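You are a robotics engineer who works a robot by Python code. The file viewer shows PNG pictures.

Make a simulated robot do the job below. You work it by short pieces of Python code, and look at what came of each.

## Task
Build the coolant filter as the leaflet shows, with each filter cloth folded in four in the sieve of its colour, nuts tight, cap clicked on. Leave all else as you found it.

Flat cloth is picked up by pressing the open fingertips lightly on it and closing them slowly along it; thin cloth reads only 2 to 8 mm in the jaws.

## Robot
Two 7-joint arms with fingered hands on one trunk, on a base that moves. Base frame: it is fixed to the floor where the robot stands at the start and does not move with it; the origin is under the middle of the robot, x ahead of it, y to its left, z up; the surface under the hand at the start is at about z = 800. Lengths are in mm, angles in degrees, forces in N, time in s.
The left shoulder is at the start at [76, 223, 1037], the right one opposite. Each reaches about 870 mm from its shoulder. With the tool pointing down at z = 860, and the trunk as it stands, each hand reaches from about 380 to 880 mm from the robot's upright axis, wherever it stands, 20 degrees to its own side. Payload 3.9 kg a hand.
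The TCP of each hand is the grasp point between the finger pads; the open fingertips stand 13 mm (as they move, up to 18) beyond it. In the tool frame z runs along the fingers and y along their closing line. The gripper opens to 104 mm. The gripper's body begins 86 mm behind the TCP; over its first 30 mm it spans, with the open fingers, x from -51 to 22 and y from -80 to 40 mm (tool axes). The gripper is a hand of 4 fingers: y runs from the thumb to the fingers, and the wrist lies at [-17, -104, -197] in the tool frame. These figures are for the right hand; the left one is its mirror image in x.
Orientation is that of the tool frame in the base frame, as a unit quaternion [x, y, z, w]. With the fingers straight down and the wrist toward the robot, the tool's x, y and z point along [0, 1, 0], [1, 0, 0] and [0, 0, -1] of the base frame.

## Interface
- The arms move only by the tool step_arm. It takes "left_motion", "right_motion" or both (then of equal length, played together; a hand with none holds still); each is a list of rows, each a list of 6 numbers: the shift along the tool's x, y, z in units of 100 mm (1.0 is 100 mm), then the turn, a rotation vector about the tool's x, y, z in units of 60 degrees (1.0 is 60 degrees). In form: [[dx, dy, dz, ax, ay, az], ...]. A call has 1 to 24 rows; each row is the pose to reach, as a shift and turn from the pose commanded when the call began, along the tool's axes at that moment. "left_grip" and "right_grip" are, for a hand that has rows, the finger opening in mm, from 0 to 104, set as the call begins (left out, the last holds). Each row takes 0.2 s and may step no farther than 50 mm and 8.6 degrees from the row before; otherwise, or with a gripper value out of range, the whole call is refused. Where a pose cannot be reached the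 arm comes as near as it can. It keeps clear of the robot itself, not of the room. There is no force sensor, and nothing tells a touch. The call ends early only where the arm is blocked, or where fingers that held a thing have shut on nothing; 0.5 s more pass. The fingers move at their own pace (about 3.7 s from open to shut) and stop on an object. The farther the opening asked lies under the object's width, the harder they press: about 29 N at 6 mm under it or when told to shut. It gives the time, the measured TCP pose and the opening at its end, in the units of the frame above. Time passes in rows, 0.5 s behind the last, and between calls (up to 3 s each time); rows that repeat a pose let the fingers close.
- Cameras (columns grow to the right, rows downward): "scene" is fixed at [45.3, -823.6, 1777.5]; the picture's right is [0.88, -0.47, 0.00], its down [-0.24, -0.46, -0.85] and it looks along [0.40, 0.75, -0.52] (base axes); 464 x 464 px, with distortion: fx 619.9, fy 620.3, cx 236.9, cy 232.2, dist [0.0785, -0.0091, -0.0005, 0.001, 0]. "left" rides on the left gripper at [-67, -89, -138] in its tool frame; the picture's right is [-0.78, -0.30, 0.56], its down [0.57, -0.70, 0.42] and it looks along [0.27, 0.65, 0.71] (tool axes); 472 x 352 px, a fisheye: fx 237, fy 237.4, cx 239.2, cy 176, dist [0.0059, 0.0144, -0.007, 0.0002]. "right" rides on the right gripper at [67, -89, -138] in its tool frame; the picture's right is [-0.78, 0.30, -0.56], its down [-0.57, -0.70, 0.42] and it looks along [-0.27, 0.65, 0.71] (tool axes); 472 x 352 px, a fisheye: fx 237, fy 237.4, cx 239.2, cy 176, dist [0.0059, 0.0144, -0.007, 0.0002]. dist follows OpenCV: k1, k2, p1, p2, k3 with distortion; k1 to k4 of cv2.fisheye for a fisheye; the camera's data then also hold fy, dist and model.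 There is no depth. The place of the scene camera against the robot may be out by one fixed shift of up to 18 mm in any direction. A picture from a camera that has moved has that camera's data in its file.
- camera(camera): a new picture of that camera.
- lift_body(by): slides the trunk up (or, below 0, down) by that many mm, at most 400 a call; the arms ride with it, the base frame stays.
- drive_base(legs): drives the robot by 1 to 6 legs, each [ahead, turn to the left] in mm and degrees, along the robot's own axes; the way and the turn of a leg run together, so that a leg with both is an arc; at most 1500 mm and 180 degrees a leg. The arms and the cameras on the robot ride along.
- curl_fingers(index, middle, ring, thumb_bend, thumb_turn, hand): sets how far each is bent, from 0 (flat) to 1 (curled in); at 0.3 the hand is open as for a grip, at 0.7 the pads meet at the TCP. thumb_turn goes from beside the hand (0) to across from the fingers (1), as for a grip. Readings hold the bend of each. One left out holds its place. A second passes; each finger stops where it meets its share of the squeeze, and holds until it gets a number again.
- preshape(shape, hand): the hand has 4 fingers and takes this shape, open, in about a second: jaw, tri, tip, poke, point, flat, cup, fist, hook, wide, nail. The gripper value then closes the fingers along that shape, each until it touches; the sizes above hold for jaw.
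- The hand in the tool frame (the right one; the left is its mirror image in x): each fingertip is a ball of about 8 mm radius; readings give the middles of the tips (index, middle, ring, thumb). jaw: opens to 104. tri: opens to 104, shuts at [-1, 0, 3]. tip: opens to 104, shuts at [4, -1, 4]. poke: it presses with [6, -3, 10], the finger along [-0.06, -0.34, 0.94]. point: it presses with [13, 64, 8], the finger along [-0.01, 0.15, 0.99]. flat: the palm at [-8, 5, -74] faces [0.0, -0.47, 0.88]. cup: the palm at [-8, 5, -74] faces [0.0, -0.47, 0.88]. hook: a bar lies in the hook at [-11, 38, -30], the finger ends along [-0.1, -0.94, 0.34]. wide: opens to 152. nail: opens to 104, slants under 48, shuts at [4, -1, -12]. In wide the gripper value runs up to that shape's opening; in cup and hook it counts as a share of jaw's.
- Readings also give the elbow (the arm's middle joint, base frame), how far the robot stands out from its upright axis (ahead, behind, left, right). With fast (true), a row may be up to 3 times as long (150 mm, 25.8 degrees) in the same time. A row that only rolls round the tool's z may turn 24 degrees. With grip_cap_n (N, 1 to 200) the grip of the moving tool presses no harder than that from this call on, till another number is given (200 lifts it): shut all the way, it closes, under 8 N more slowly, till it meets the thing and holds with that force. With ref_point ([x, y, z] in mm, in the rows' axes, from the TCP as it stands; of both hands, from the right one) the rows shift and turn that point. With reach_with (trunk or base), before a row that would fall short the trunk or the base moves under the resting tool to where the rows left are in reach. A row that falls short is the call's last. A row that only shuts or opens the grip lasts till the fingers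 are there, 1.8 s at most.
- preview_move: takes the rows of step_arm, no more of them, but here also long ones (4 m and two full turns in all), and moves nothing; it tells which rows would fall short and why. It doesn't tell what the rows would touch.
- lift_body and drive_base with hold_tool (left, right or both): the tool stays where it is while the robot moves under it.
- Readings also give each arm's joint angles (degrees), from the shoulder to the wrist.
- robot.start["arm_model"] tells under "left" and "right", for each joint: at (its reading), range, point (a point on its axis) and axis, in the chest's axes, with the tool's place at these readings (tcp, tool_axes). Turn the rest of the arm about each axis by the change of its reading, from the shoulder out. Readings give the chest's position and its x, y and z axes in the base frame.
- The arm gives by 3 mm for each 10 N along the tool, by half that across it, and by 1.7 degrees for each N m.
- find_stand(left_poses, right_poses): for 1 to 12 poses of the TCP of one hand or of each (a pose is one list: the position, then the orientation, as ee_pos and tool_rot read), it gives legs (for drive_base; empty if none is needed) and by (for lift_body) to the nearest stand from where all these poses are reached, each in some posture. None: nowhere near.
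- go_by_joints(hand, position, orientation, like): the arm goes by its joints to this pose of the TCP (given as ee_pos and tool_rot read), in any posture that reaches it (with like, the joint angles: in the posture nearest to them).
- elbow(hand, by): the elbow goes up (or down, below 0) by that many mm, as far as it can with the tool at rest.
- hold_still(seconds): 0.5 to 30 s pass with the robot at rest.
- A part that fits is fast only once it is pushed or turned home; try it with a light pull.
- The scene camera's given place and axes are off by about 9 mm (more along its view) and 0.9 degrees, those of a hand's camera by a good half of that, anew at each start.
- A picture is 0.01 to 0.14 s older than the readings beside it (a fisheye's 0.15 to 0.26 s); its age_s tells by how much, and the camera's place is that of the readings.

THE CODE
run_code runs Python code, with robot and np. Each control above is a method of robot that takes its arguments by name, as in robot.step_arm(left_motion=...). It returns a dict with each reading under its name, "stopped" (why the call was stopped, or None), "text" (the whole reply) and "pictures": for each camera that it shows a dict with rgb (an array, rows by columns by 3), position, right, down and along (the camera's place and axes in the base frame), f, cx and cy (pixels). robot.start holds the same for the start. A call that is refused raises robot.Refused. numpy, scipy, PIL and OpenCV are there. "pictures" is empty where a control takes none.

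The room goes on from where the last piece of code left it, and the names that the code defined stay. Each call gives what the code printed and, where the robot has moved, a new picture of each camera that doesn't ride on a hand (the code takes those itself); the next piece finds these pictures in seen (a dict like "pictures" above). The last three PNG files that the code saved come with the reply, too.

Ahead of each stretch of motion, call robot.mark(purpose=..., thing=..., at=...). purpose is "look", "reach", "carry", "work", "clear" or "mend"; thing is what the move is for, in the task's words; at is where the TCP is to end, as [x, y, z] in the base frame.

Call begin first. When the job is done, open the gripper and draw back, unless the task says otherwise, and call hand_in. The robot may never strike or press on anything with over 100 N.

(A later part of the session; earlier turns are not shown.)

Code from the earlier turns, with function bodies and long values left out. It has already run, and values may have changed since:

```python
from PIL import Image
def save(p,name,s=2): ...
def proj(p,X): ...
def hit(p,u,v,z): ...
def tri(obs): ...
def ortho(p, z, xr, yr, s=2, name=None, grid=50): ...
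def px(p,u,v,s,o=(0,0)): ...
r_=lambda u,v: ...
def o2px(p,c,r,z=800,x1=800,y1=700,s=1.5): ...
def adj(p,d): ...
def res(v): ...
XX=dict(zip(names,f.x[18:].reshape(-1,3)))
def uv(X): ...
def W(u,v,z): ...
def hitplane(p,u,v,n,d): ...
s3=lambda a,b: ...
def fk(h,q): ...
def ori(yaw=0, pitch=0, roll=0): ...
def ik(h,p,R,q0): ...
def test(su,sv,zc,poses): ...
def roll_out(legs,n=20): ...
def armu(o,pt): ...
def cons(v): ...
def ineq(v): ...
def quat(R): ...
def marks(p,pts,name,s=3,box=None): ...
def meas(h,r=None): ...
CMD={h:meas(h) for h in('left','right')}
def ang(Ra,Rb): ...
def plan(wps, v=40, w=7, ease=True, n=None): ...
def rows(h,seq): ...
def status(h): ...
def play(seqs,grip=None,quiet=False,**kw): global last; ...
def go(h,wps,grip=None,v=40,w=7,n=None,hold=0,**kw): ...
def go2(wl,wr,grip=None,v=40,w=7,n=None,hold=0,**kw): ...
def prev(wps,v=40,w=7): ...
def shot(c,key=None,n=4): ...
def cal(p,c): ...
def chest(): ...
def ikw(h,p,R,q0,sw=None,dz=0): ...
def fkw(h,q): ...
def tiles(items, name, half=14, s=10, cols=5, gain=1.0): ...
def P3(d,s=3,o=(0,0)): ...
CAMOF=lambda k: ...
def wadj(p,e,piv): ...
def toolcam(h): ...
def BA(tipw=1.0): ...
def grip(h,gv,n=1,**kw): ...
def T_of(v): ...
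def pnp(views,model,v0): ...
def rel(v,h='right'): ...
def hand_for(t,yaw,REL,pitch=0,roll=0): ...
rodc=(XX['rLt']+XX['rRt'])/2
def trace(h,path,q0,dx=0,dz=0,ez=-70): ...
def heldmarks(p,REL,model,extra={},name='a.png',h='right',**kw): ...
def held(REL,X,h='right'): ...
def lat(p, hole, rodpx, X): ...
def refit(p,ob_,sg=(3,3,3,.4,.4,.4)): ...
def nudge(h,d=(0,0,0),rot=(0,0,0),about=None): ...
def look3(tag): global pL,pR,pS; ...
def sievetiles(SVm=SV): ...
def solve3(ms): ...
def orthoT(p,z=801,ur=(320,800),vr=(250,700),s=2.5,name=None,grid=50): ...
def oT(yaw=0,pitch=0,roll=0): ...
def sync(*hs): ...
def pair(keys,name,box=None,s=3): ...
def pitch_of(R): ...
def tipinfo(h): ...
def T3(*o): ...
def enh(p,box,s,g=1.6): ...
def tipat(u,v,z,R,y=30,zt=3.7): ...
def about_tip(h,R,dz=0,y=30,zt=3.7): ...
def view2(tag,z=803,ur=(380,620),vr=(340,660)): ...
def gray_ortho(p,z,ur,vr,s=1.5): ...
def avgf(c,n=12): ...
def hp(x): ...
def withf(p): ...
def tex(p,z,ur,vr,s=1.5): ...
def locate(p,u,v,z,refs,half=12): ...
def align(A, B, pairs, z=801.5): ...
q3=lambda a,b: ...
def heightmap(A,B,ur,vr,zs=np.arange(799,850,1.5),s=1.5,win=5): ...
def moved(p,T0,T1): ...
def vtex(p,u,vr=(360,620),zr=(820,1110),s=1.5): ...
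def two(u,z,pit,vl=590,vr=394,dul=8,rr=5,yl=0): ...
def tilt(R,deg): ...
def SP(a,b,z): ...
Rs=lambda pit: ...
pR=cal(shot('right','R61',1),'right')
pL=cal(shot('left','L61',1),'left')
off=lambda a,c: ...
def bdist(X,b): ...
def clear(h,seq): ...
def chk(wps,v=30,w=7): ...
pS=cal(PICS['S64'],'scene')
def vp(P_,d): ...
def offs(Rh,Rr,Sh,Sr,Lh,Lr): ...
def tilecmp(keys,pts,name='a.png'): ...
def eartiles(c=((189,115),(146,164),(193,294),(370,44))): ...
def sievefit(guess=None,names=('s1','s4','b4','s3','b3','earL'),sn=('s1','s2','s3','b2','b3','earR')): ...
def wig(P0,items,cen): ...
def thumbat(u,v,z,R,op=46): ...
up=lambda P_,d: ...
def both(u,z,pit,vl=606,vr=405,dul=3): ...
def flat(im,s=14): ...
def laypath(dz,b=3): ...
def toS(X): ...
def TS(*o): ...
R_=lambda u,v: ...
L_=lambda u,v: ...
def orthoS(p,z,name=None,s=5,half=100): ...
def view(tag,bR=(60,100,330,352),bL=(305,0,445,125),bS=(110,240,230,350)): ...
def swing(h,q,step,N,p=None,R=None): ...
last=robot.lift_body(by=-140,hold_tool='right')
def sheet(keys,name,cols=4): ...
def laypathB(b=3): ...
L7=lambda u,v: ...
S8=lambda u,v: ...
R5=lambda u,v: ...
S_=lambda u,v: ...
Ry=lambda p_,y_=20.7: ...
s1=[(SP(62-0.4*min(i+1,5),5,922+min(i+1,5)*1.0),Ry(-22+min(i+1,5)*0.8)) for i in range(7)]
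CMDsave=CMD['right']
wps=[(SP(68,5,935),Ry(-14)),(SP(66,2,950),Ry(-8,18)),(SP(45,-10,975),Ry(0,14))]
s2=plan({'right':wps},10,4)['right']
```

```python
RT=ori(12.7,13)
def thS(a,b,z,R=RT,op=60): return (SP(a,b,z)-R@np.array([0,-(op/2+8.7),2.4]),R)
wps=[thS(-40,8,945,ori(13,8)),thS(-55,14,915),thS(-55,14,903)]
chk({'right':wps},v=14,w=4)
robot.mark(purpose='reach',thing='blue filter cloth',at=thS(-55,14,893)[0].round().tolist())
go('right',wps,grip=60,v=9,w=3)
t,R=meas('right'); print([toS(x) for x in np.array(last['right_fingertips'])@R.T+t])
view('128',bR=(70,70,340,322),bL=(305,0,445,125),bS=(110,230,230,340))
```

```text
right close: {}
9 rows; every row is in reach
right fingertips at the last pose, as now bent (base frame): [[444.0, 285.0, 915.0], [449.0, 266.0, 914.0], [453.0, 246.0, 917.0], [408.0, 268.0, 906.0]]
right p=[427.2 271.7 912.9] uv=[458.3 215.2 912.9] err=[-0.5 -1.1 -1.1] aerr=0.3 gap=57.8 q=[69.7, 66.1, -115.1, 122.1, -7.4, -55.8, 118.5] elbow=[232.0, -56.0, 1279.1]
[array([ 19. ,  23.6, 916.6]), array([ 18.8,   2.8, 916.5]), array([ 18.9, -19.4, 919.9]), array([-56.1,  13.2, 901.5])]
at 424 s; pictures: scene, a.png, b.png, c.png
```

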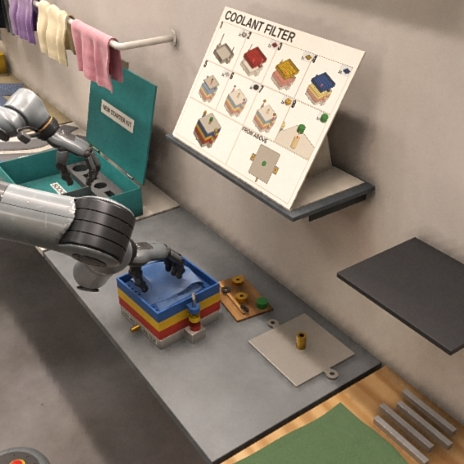

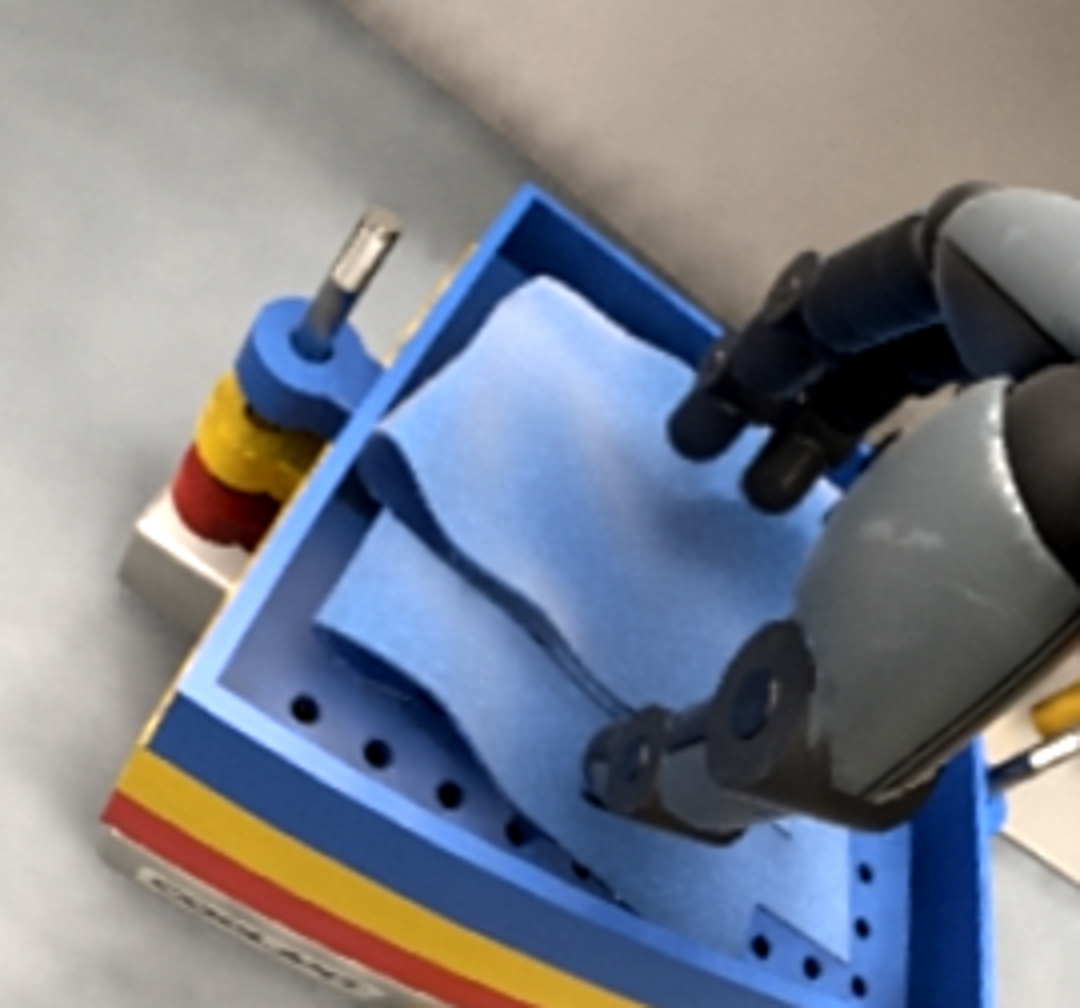

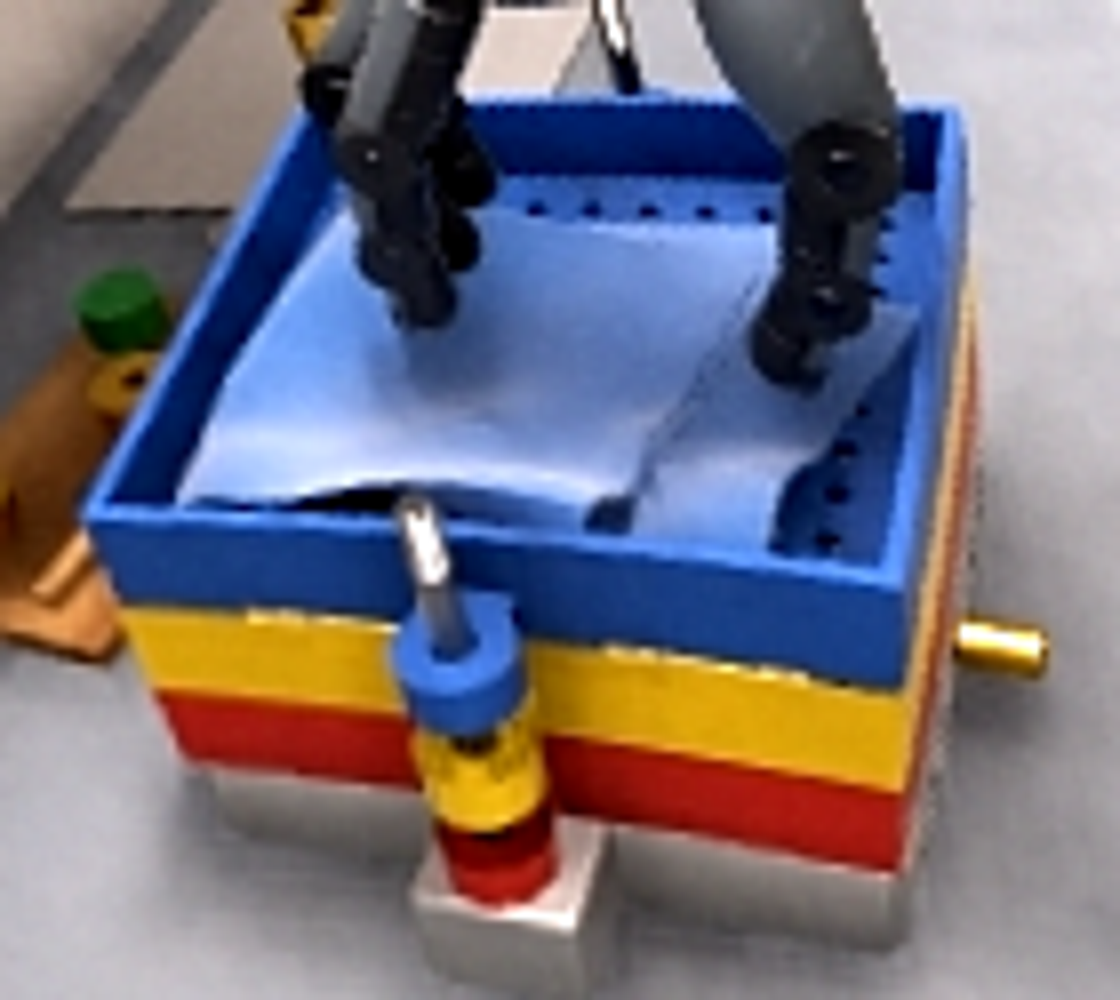

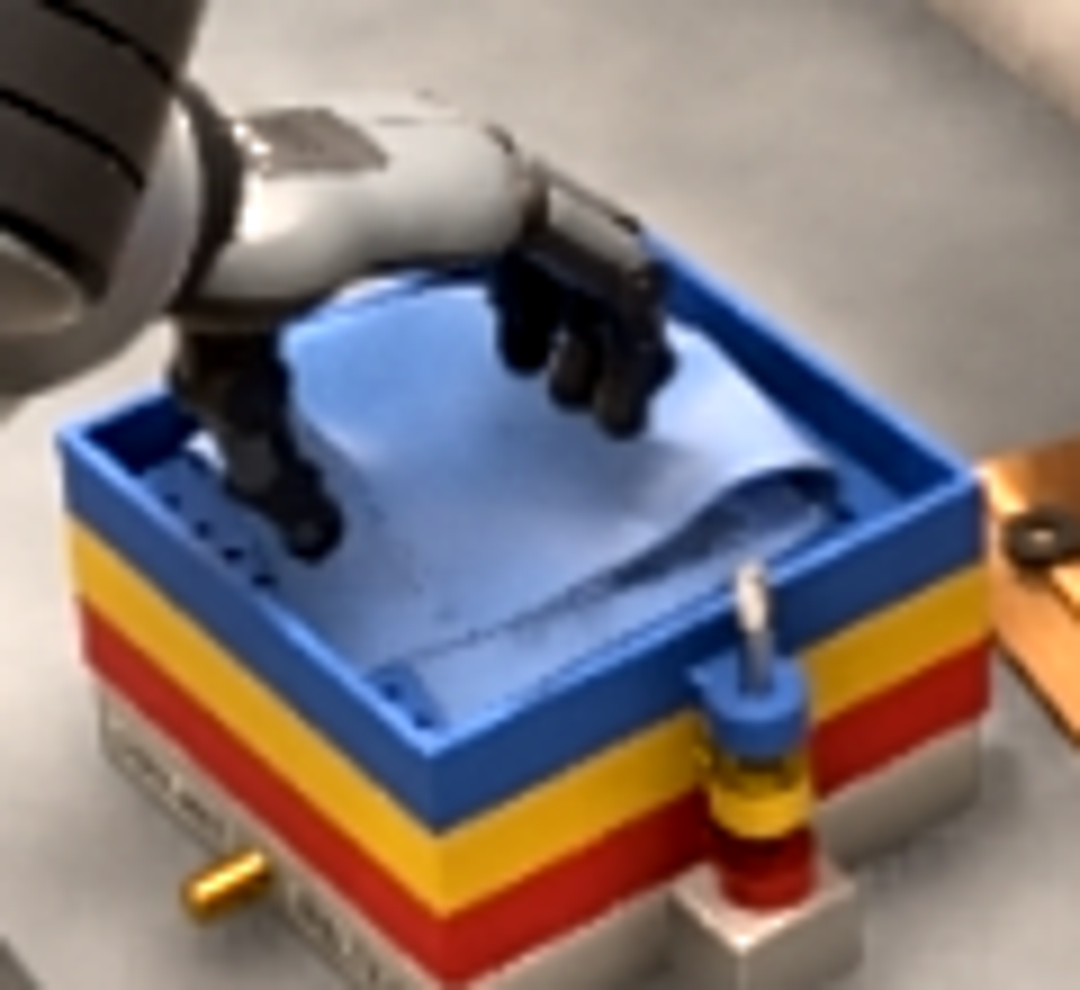

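```python
robot.mark(purpose='work',thing='blue filter cloth',at=thS(-40,8,893.5)[0].round().tolist())
seq=[thS(-54.5,9,899),thS(-54.5,8,895.5),thS(-54.5,8,893.5)]+[thS(-54.5+3*(i+1),8,893.5) for i in range(5)]
play({'right':seq})
t,R=meas('right'); print([toS(x) for x in np.array(last['right_fingertips'])@R.T+t])
view('129',bR=(70,70,340,322),bL=(305,0,445,125),bS=(110,230,230,340))
```

```text
right p=[442.8 270.1 907.3] uv=[473.5 211.6 907.3] err=[-1.4 -0.3  2.8] aerr=0.5 gap=59.5 q=[70.5, 65.0, -115.3, 118.7, -6.3, -53.0, 118.8] elbow=[236.0, -50.1, 1280.0]
[array([ 33.9,  18.5, 910.8]), array([ 33.7,  -2.3, 910.7]), array([ 33.7, -24.5, 914.1]), array([-40.9,   7.7, 895.6])]
at 426 s; pictures: scene, a.png, b.png, c.png
```

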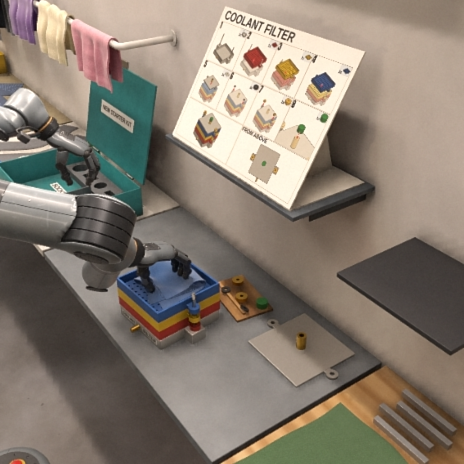

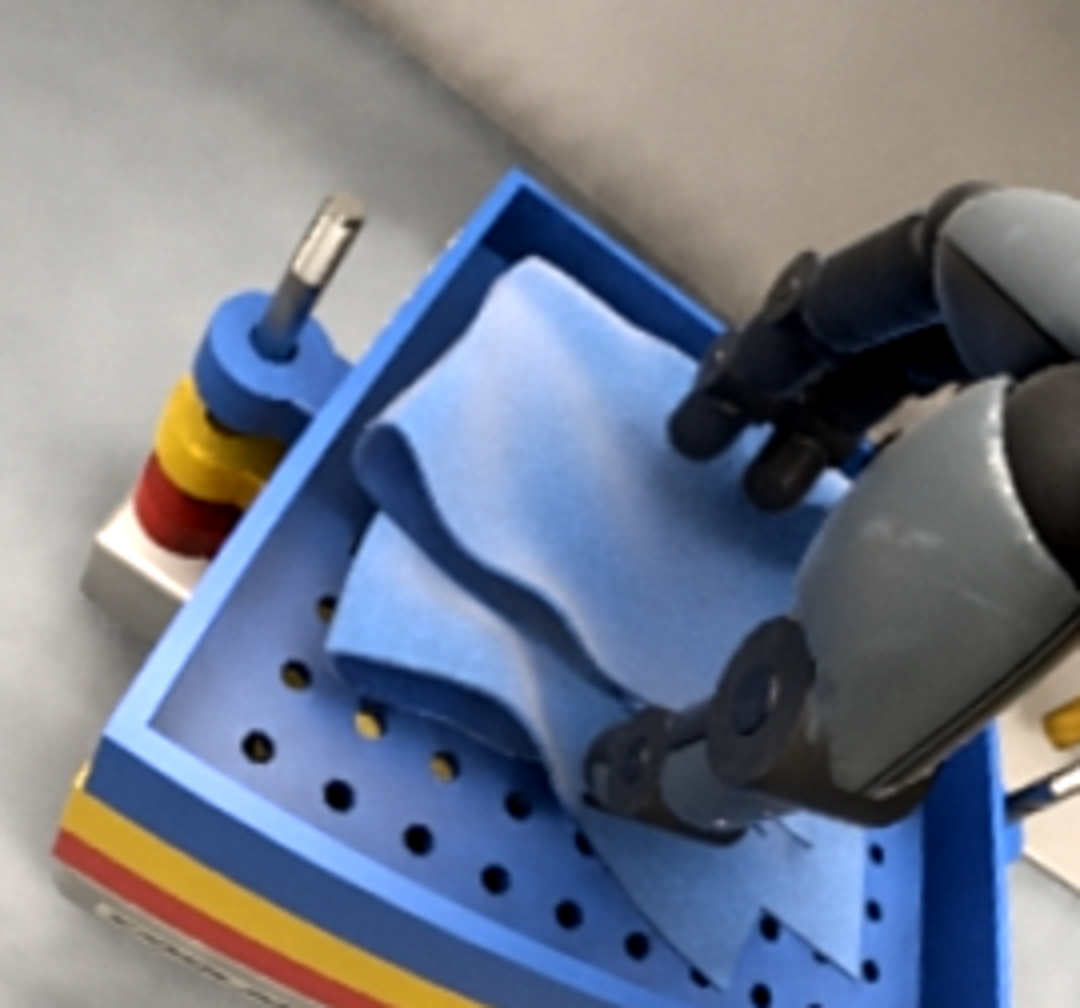

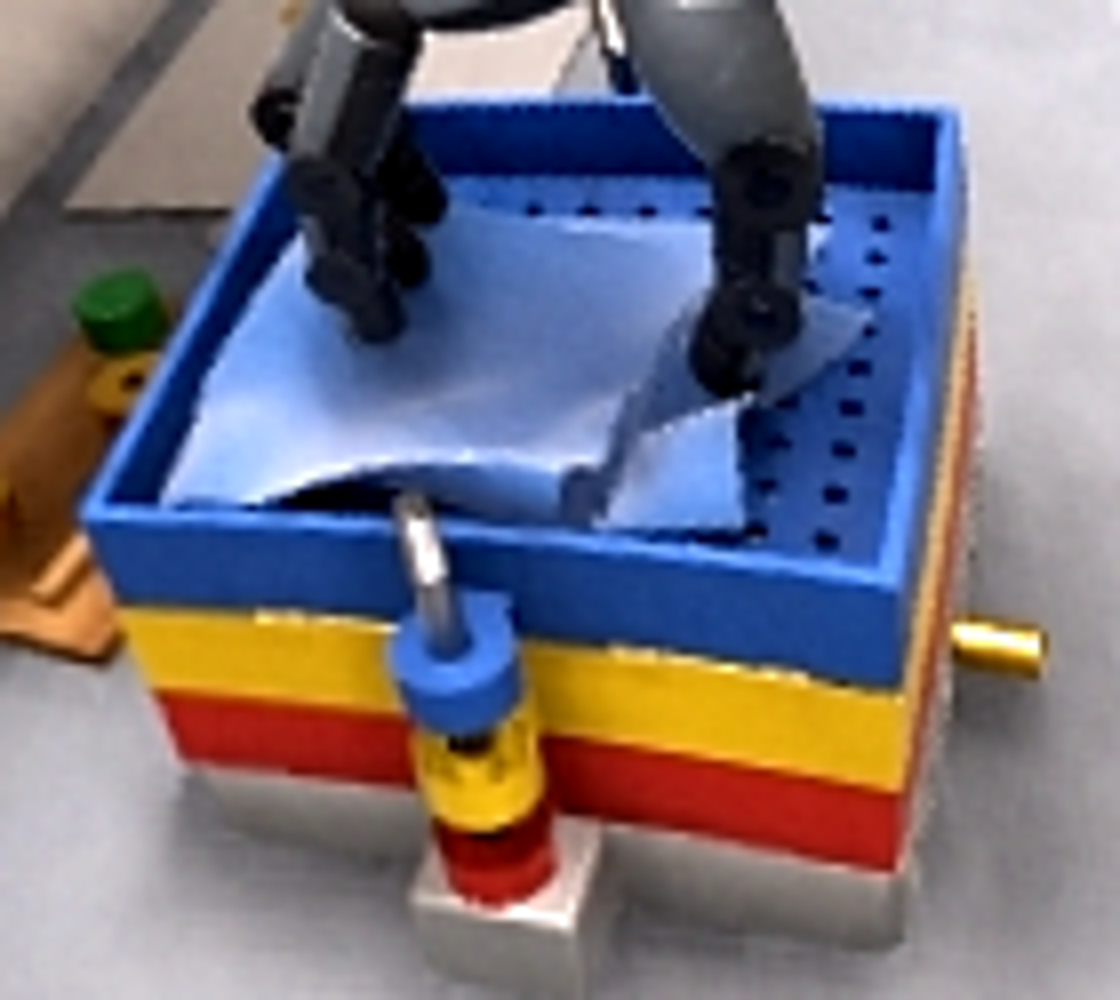

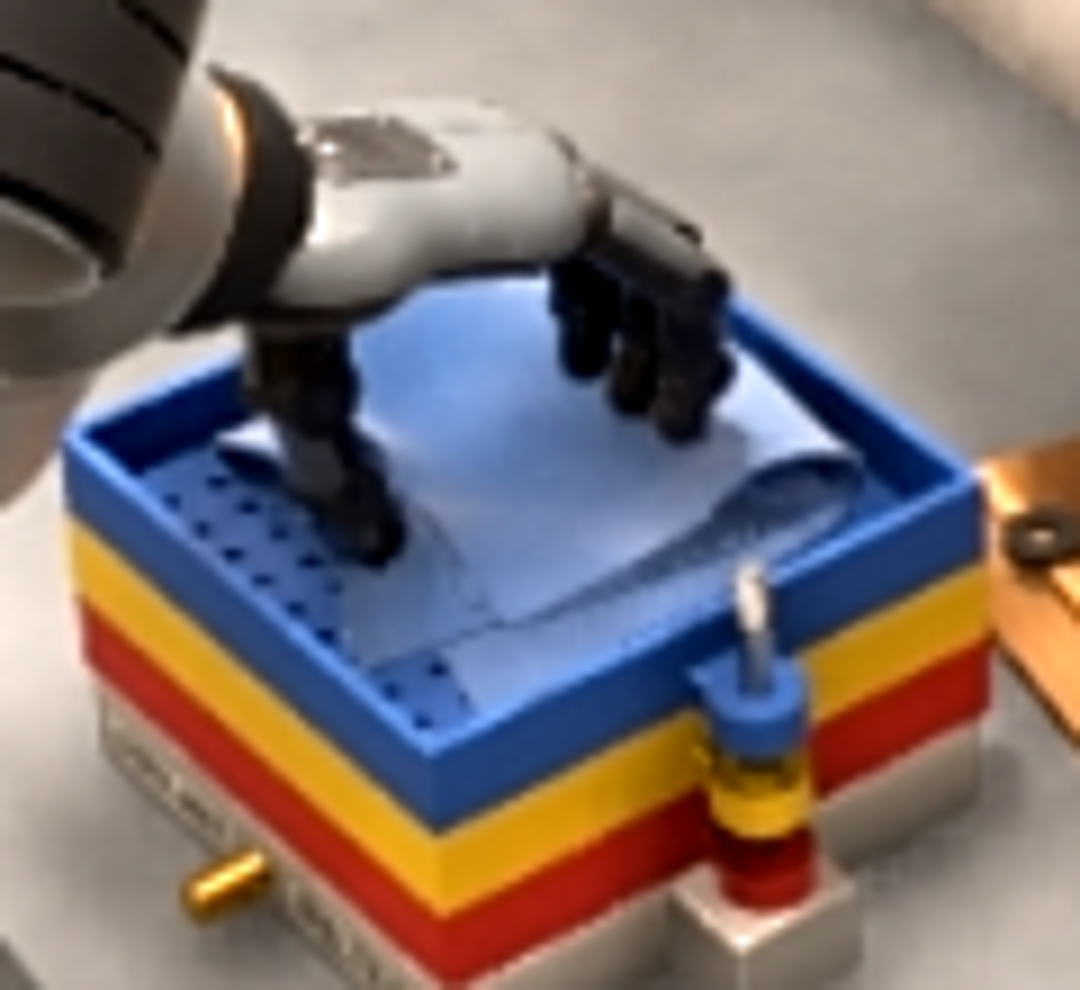

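```python
wps=[thS(-41,8,903),thS(-38,0,935),(SP(25,-35,985),ori(12,4))]
chk({'right':wps},v=18,w=4)
robot.mark(purpose='clear',thing='blue filter cloth',at=wps[-1][0].round().tolist())
go('right',wps,v=16,w=4)
view('130',bR=(70,70,340,322),bL=(305,0,445,125),bS=(110,230,230,340))
orthoS(pR,890,'a.png')
```

```text
right close: {}
7 rows; every row is in reach
right fingertips at the last pose, as now bent (base frame): [[514.0, 251.0, 983.0], [518.0, 231.0, 983.0], [524.0, 209.0, 986.0], [443.0, 226.0, 979.0]]
right p=[479.9 234.3 984.4] uv=[505.8 171.4 984.4] err=[-0.4 -0.1 -0.6] aerr=0.2 gap=59.5 q=[86.7, 75.2, -116.2, 123.7, 23.2, -43.3, 99.6] elbow=[216.0, -67.2, 1351.0]
at 428 s; pictures: scene, b.png, c.png, a.png
```

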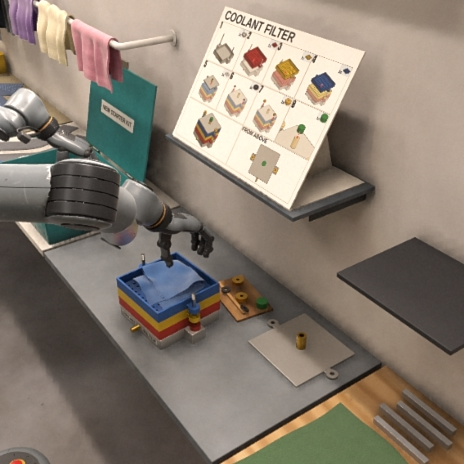

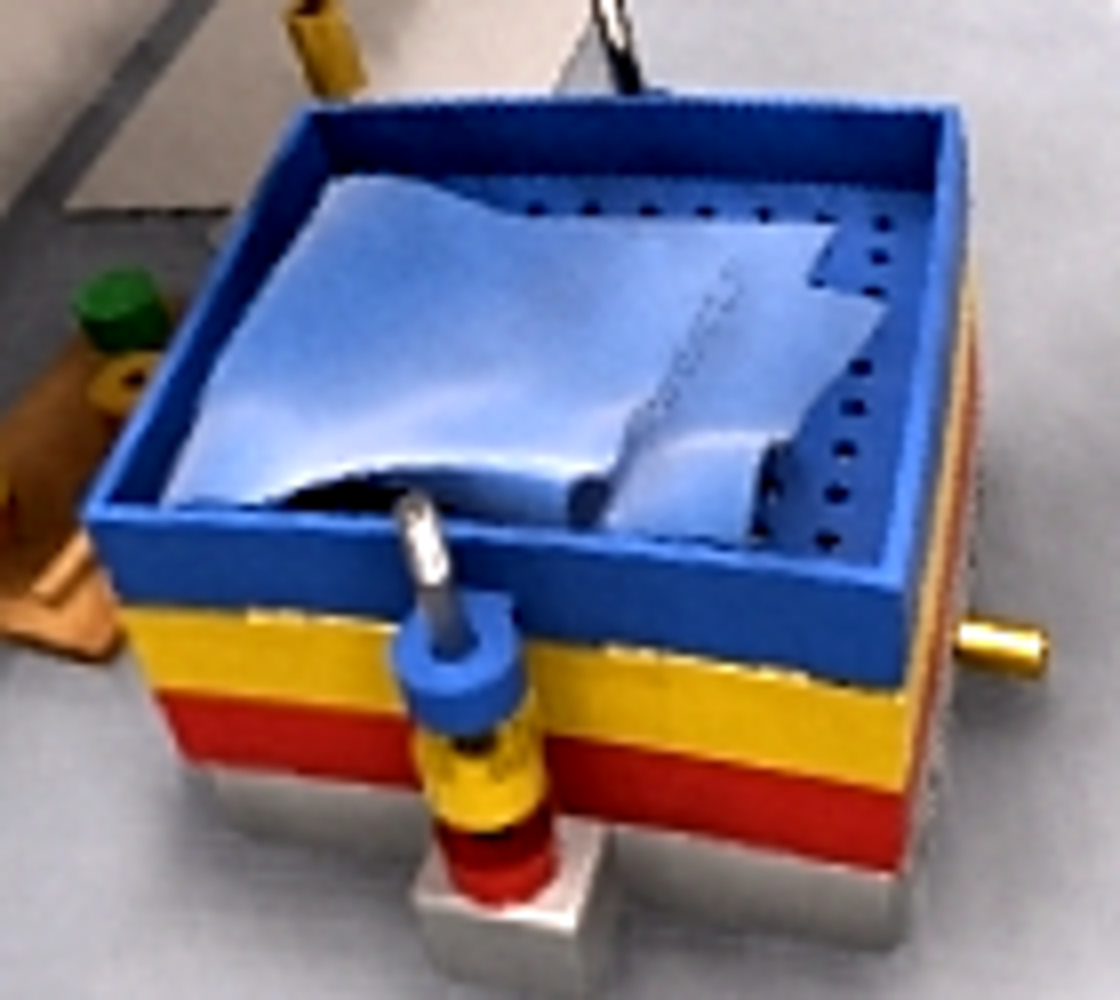

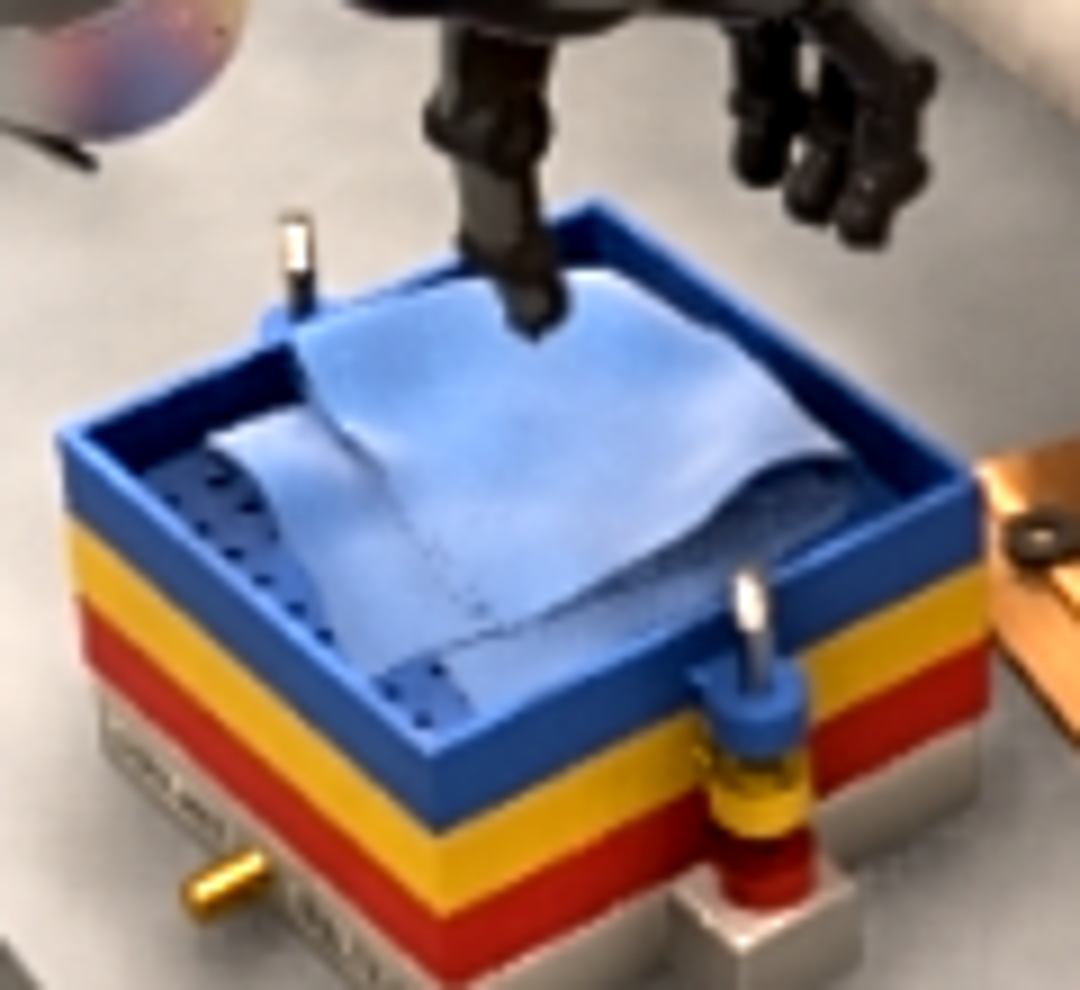

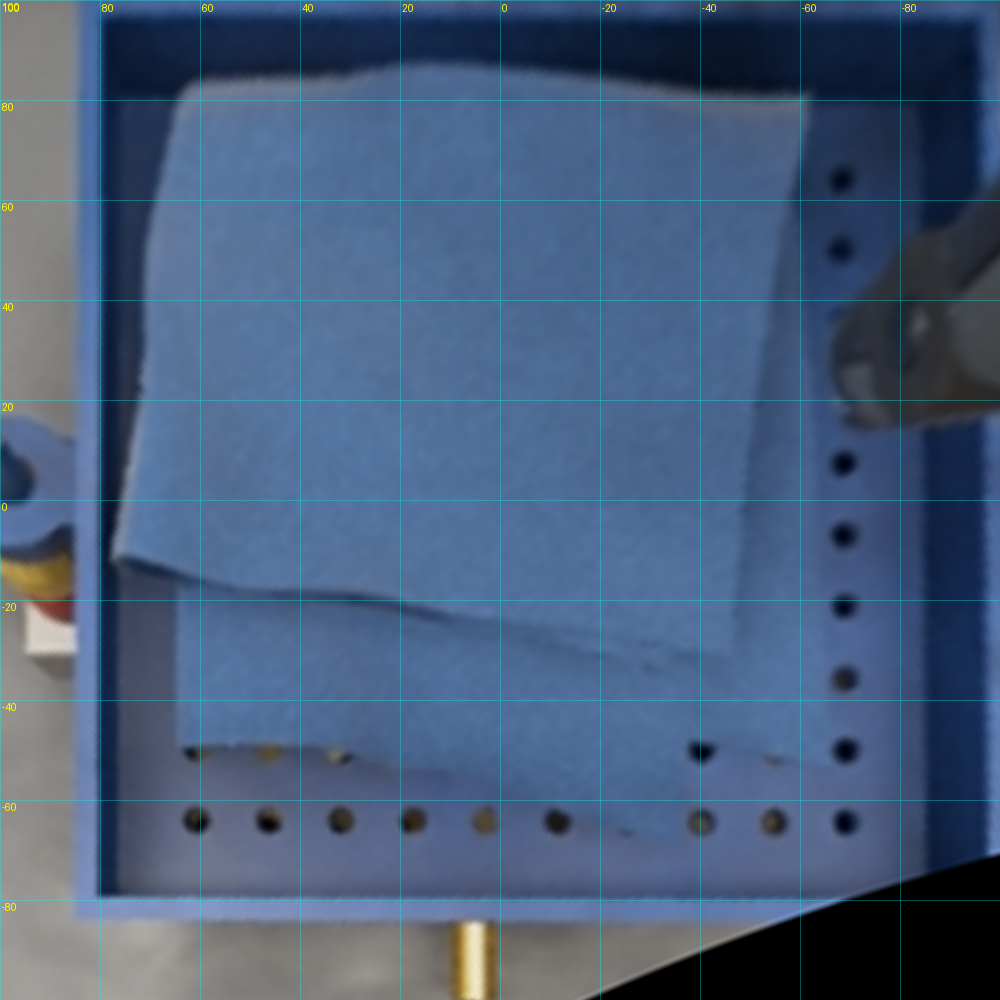

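```python
save(pR,'a.png',2)
Image.fromarray(enh(pS,(205,260,365,395),7)).save('b.png')
noz=XX['noz']; print(uv(noz))
for yw in(0,-15,-30):
    G=(np.array([noz[0],noz[1],824.]),ori(7.7+yw,0))
    P1=(W(600,-10,960),G[1]); Hh=(np.r_[rodc[:2],965],ori(12.7+yw,0))
    print(yw,robot.preview_move(right_motion=rows('right',[(W(560,40,965),G[1]),up(G,50),G,up(G,40),P1,Hh,up(Hh,-35)]))['text'].split('\n')[0])
print(last['right_joint angles'],last['chest position'])
```

```text
[663.2 -61.2 839. ]
0 every row is in reach
-15 every row is in reach
-30 every row is in reach
[86.7, 75.2, -116.2, 123.7, 23.2, -43.3, 99.6] [-93.7, 348.5, 1286.5]
at 428 s; pictures: scene, a.png, b.png
```

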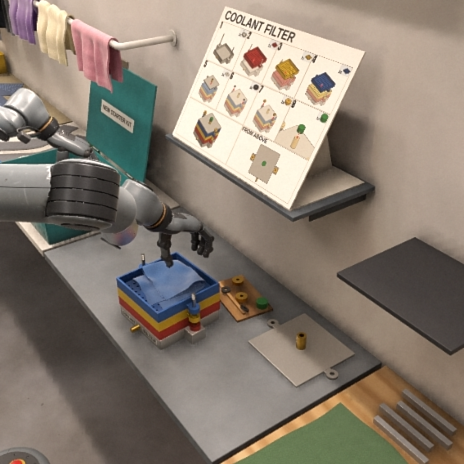

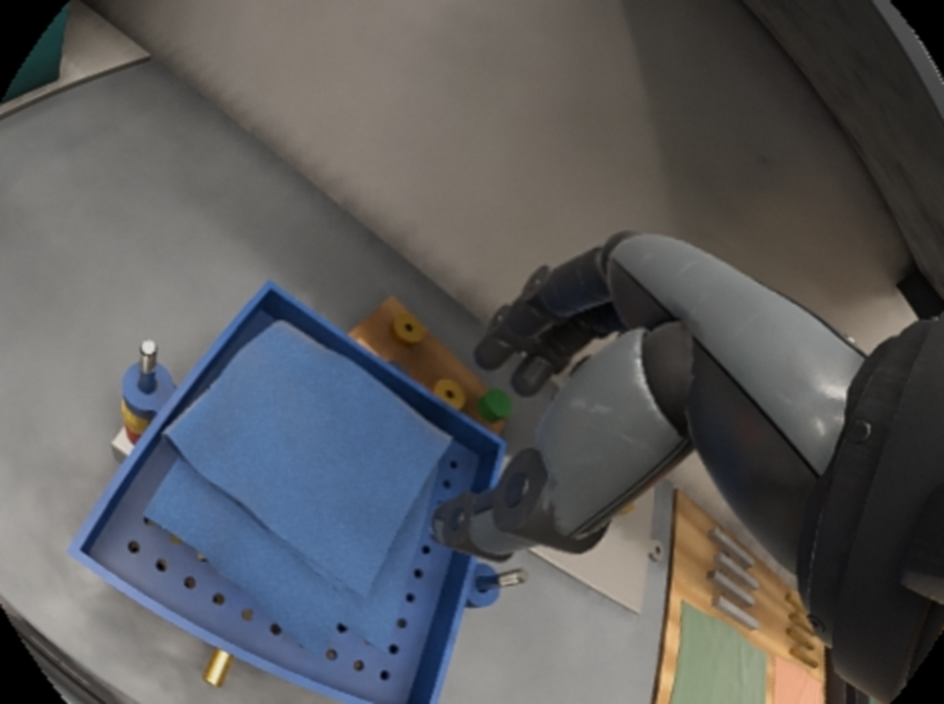

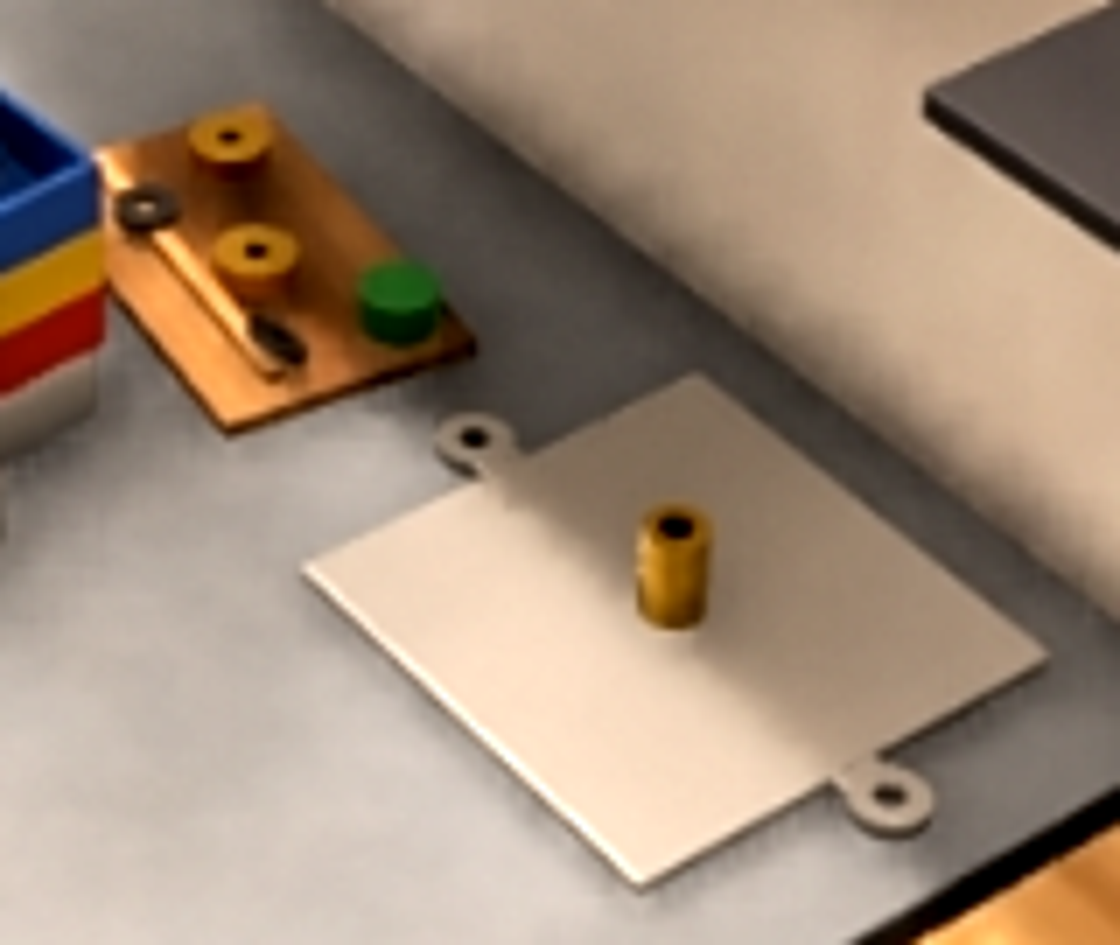

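```python
RG=ori(7.7,0)
G=(np.array([noz[0],noz[1],824.])-RG@np.array([-2,0,0]),RG)
wps=[(W(570,50,968),RG),up(G,75),up(G,42)]
chk({'right':wps})
robot.mark(purpose='reach',thing='lid',at=G[0].round().tolist())
go('right',wps,grip=42,v=32,w=6)
look3('131'); save(pR,'b.png',2)
it=[('R '+n,pR,proj(pR,XX[n])[0]) for n in('noz','eL','lid1','lid4','lid3','cap')]+[('S '+n,pS,proj(pS,XX[n])[0]) for n in('noz','eL','eR','lid1','lid3','lid4')]
tiles(it,'a.png',half=12,s=10,cols=6)
```

```text
right close: {('wrist', 'shelf'): 15}
13 rows; every row is in reach
right fingertips at the last pose, as now bent (base frame): [[700.0, 39.0, 862.0], [703.0, 19.0, 862.0], [707.0, -3.0, 865.0], [627.0, 19.0, 863.0]]
right p=[664.8  24.1 865.7] uv=[662.5 -60.6 865.7] err=[-0.5 -1.4 -0.3] aerr=0.2 gap=42.8 q=[71.2, 52.6, -111.6, 56.5, 95.4, -13.7, 26.1] elbow=[268.9, -0.9, 1257.0]
at 431 s; pictures: scene, b.png, a.png
```

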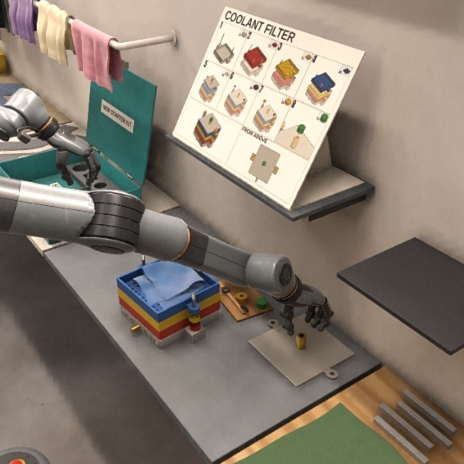

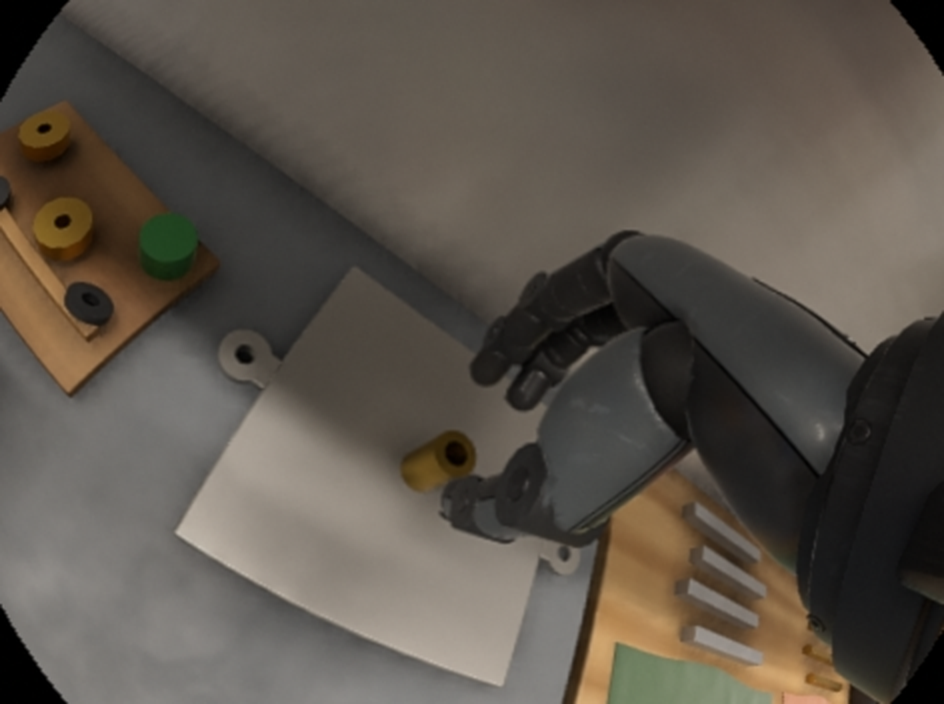

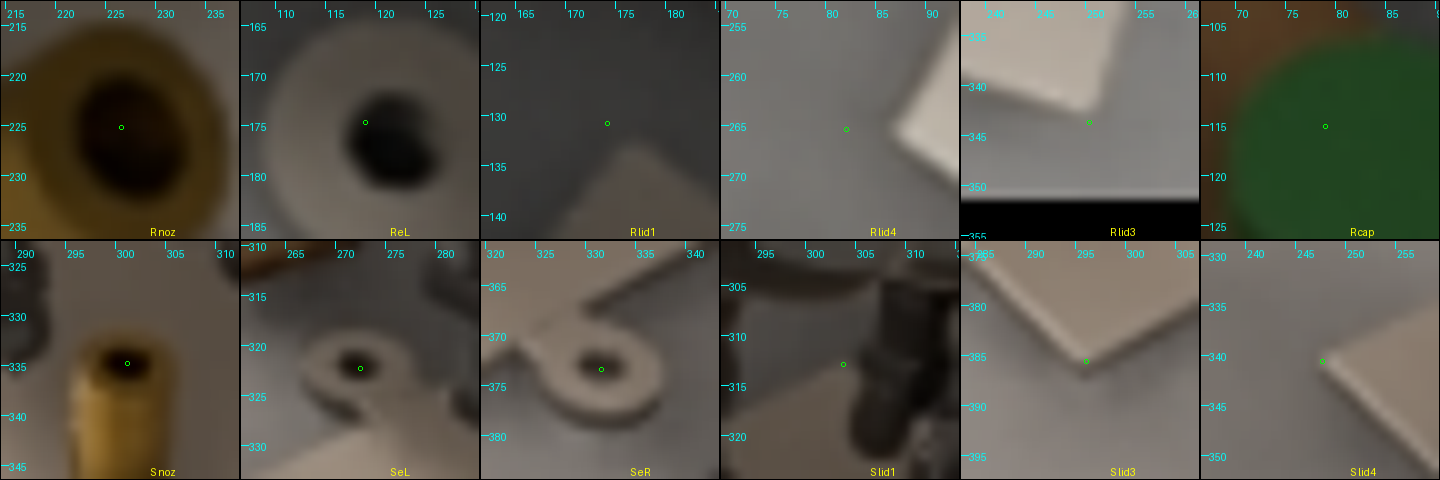

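```python
LD={'c1':(85,85,0),'c2':(85,-85,0),'c3':(-85,-85,0),'c4':(-85,85,0),'earL':(0,101.4,0.5),'earR':(0,-101.4,0.5),'noz':(0,0,35)}
ob={'noz':(227.5,226.2),'earL':(121.4,176.4),'c1':(177.0,132.6),'c4':(87.3,265.6),'c3':(251.0,342.4),'earR':(281.6,276.3)}
vl0=np.array([665.6,23.5,804,7.7,0,0])
vl,e=pnp([(pR,ob)],LD,vl0); print(vl.round(2),e)
t_,Rl=T_of(vl)
it=[('R '+n,pR,proj(pR,t_+Rl@np.array(LD[n]))[0]) for n in ob]
tiles(it,'a.png',half=12,s=10,cols=6,gain=1.4)
Image.fromarray(enh(pR,(0,40,130,210),6)).save('b.png')
# nozzle diameter
d=np.linalg.norm(t_+Rl@np.array(LD['noz'])-pR['position']); print(d, 20.5/237*d)
```

```text
[668.83  20.77 799.21   7.8   -0.28   0.04] 0.4915743345237762
210.2089771433154 18.18263304404205
at 431 s; pictures: a.png, b.png
```

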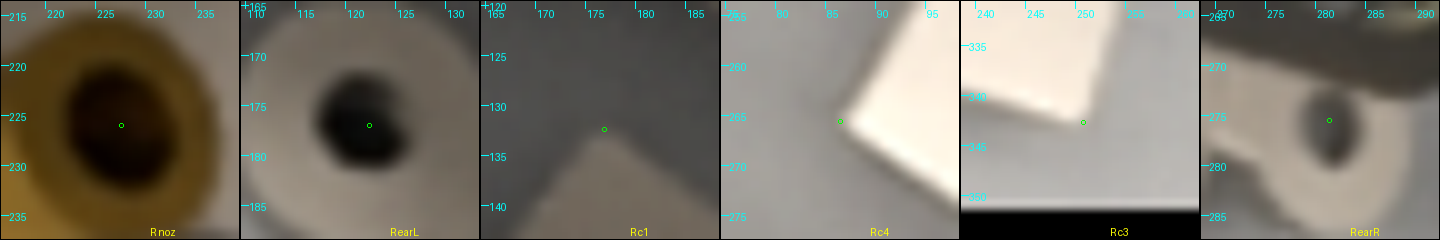

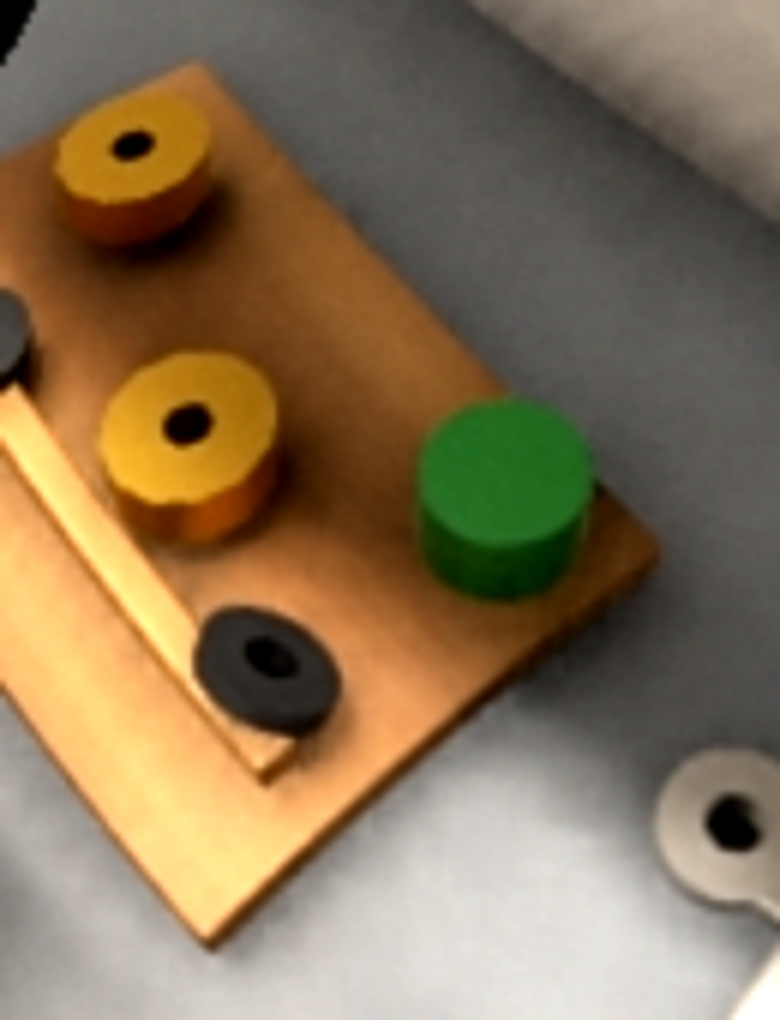

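```python
LD={'c1':(84.4,84.4,0),'c2':(84.4,-84.4,0),'c3':(-84.4,-84.4,0),'c4':(-84.4,84.4,0),'earL':(0,101.2,1.0),'earR':(0,-101.2,1.0),'noz':(0,0,34)}
vl,e=pnp([(pR,ob)],LD,vl0); print(vl.round(2),e)
err=meas('right')[0]-CMD['right'][0]
G=(np.array([vl[0],vl[1],vl[2]+24])-RG@np.array([-2,0,0])-np.r_[err[:2],0],RG)
go('right',[up(G,20),G],v=12,w=3)
grip('right',0,8)
tipinfo('right'); print(last['right_fingertips'])
look3('132'); save(pR,'b.png',2)
t_,Rl=T_of(vl)
it=[('R '+n,pR,proj(pR,t_+Rl@np.array(LD[n]))[0]) for n in ob]+[('S '+n,pS,proj(pS,XX[n])[0]) for n in('noz','eL','eR','lid2','lid3','lid4')]
tiles(it,'a.png',half=12,s=10,cols=6,gain=1.3)
```

```text
[668.16  21.05 800.35   7.86   0.1    0.42] 0.3622112716445511
right p=[667.8  23.6 824.1] uv=[665.4 -61.4 824.1] err=[-0.6 -0.8 -0.2] aerr=0.1 gap=42.8 q=[62.6, 44.3, -99.4, 41.7, 102.7, -17.0, 9.5] elbow=[268.0, 24.9, 1207.1]
right p=[668.   23.7 823.9] uv=[665.6 -61.4 823.9] err=[-0.4 -0.7 -0.4] aerr=0.3 gap=11.6 q=[62.6, 44.3, -99.7, 41.7, 102.6, -16.8, 9.9] elbow=[268.0, 24.9, 1207.1]
right pitch [ 0.24  0.24 -0.1 ] tips y [ 12.7  13.6   7.9 -14.6] tip z [819.9 820.5 823.2 821.2]
[[8.1, 12.7, 4.0], [-10.4, 13.6, 3.5], [-30.6, 7.9, 0.8], [0.3, -14.6, 2.6]]
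at 436 s; pictures: scene, b.png, a.png
```

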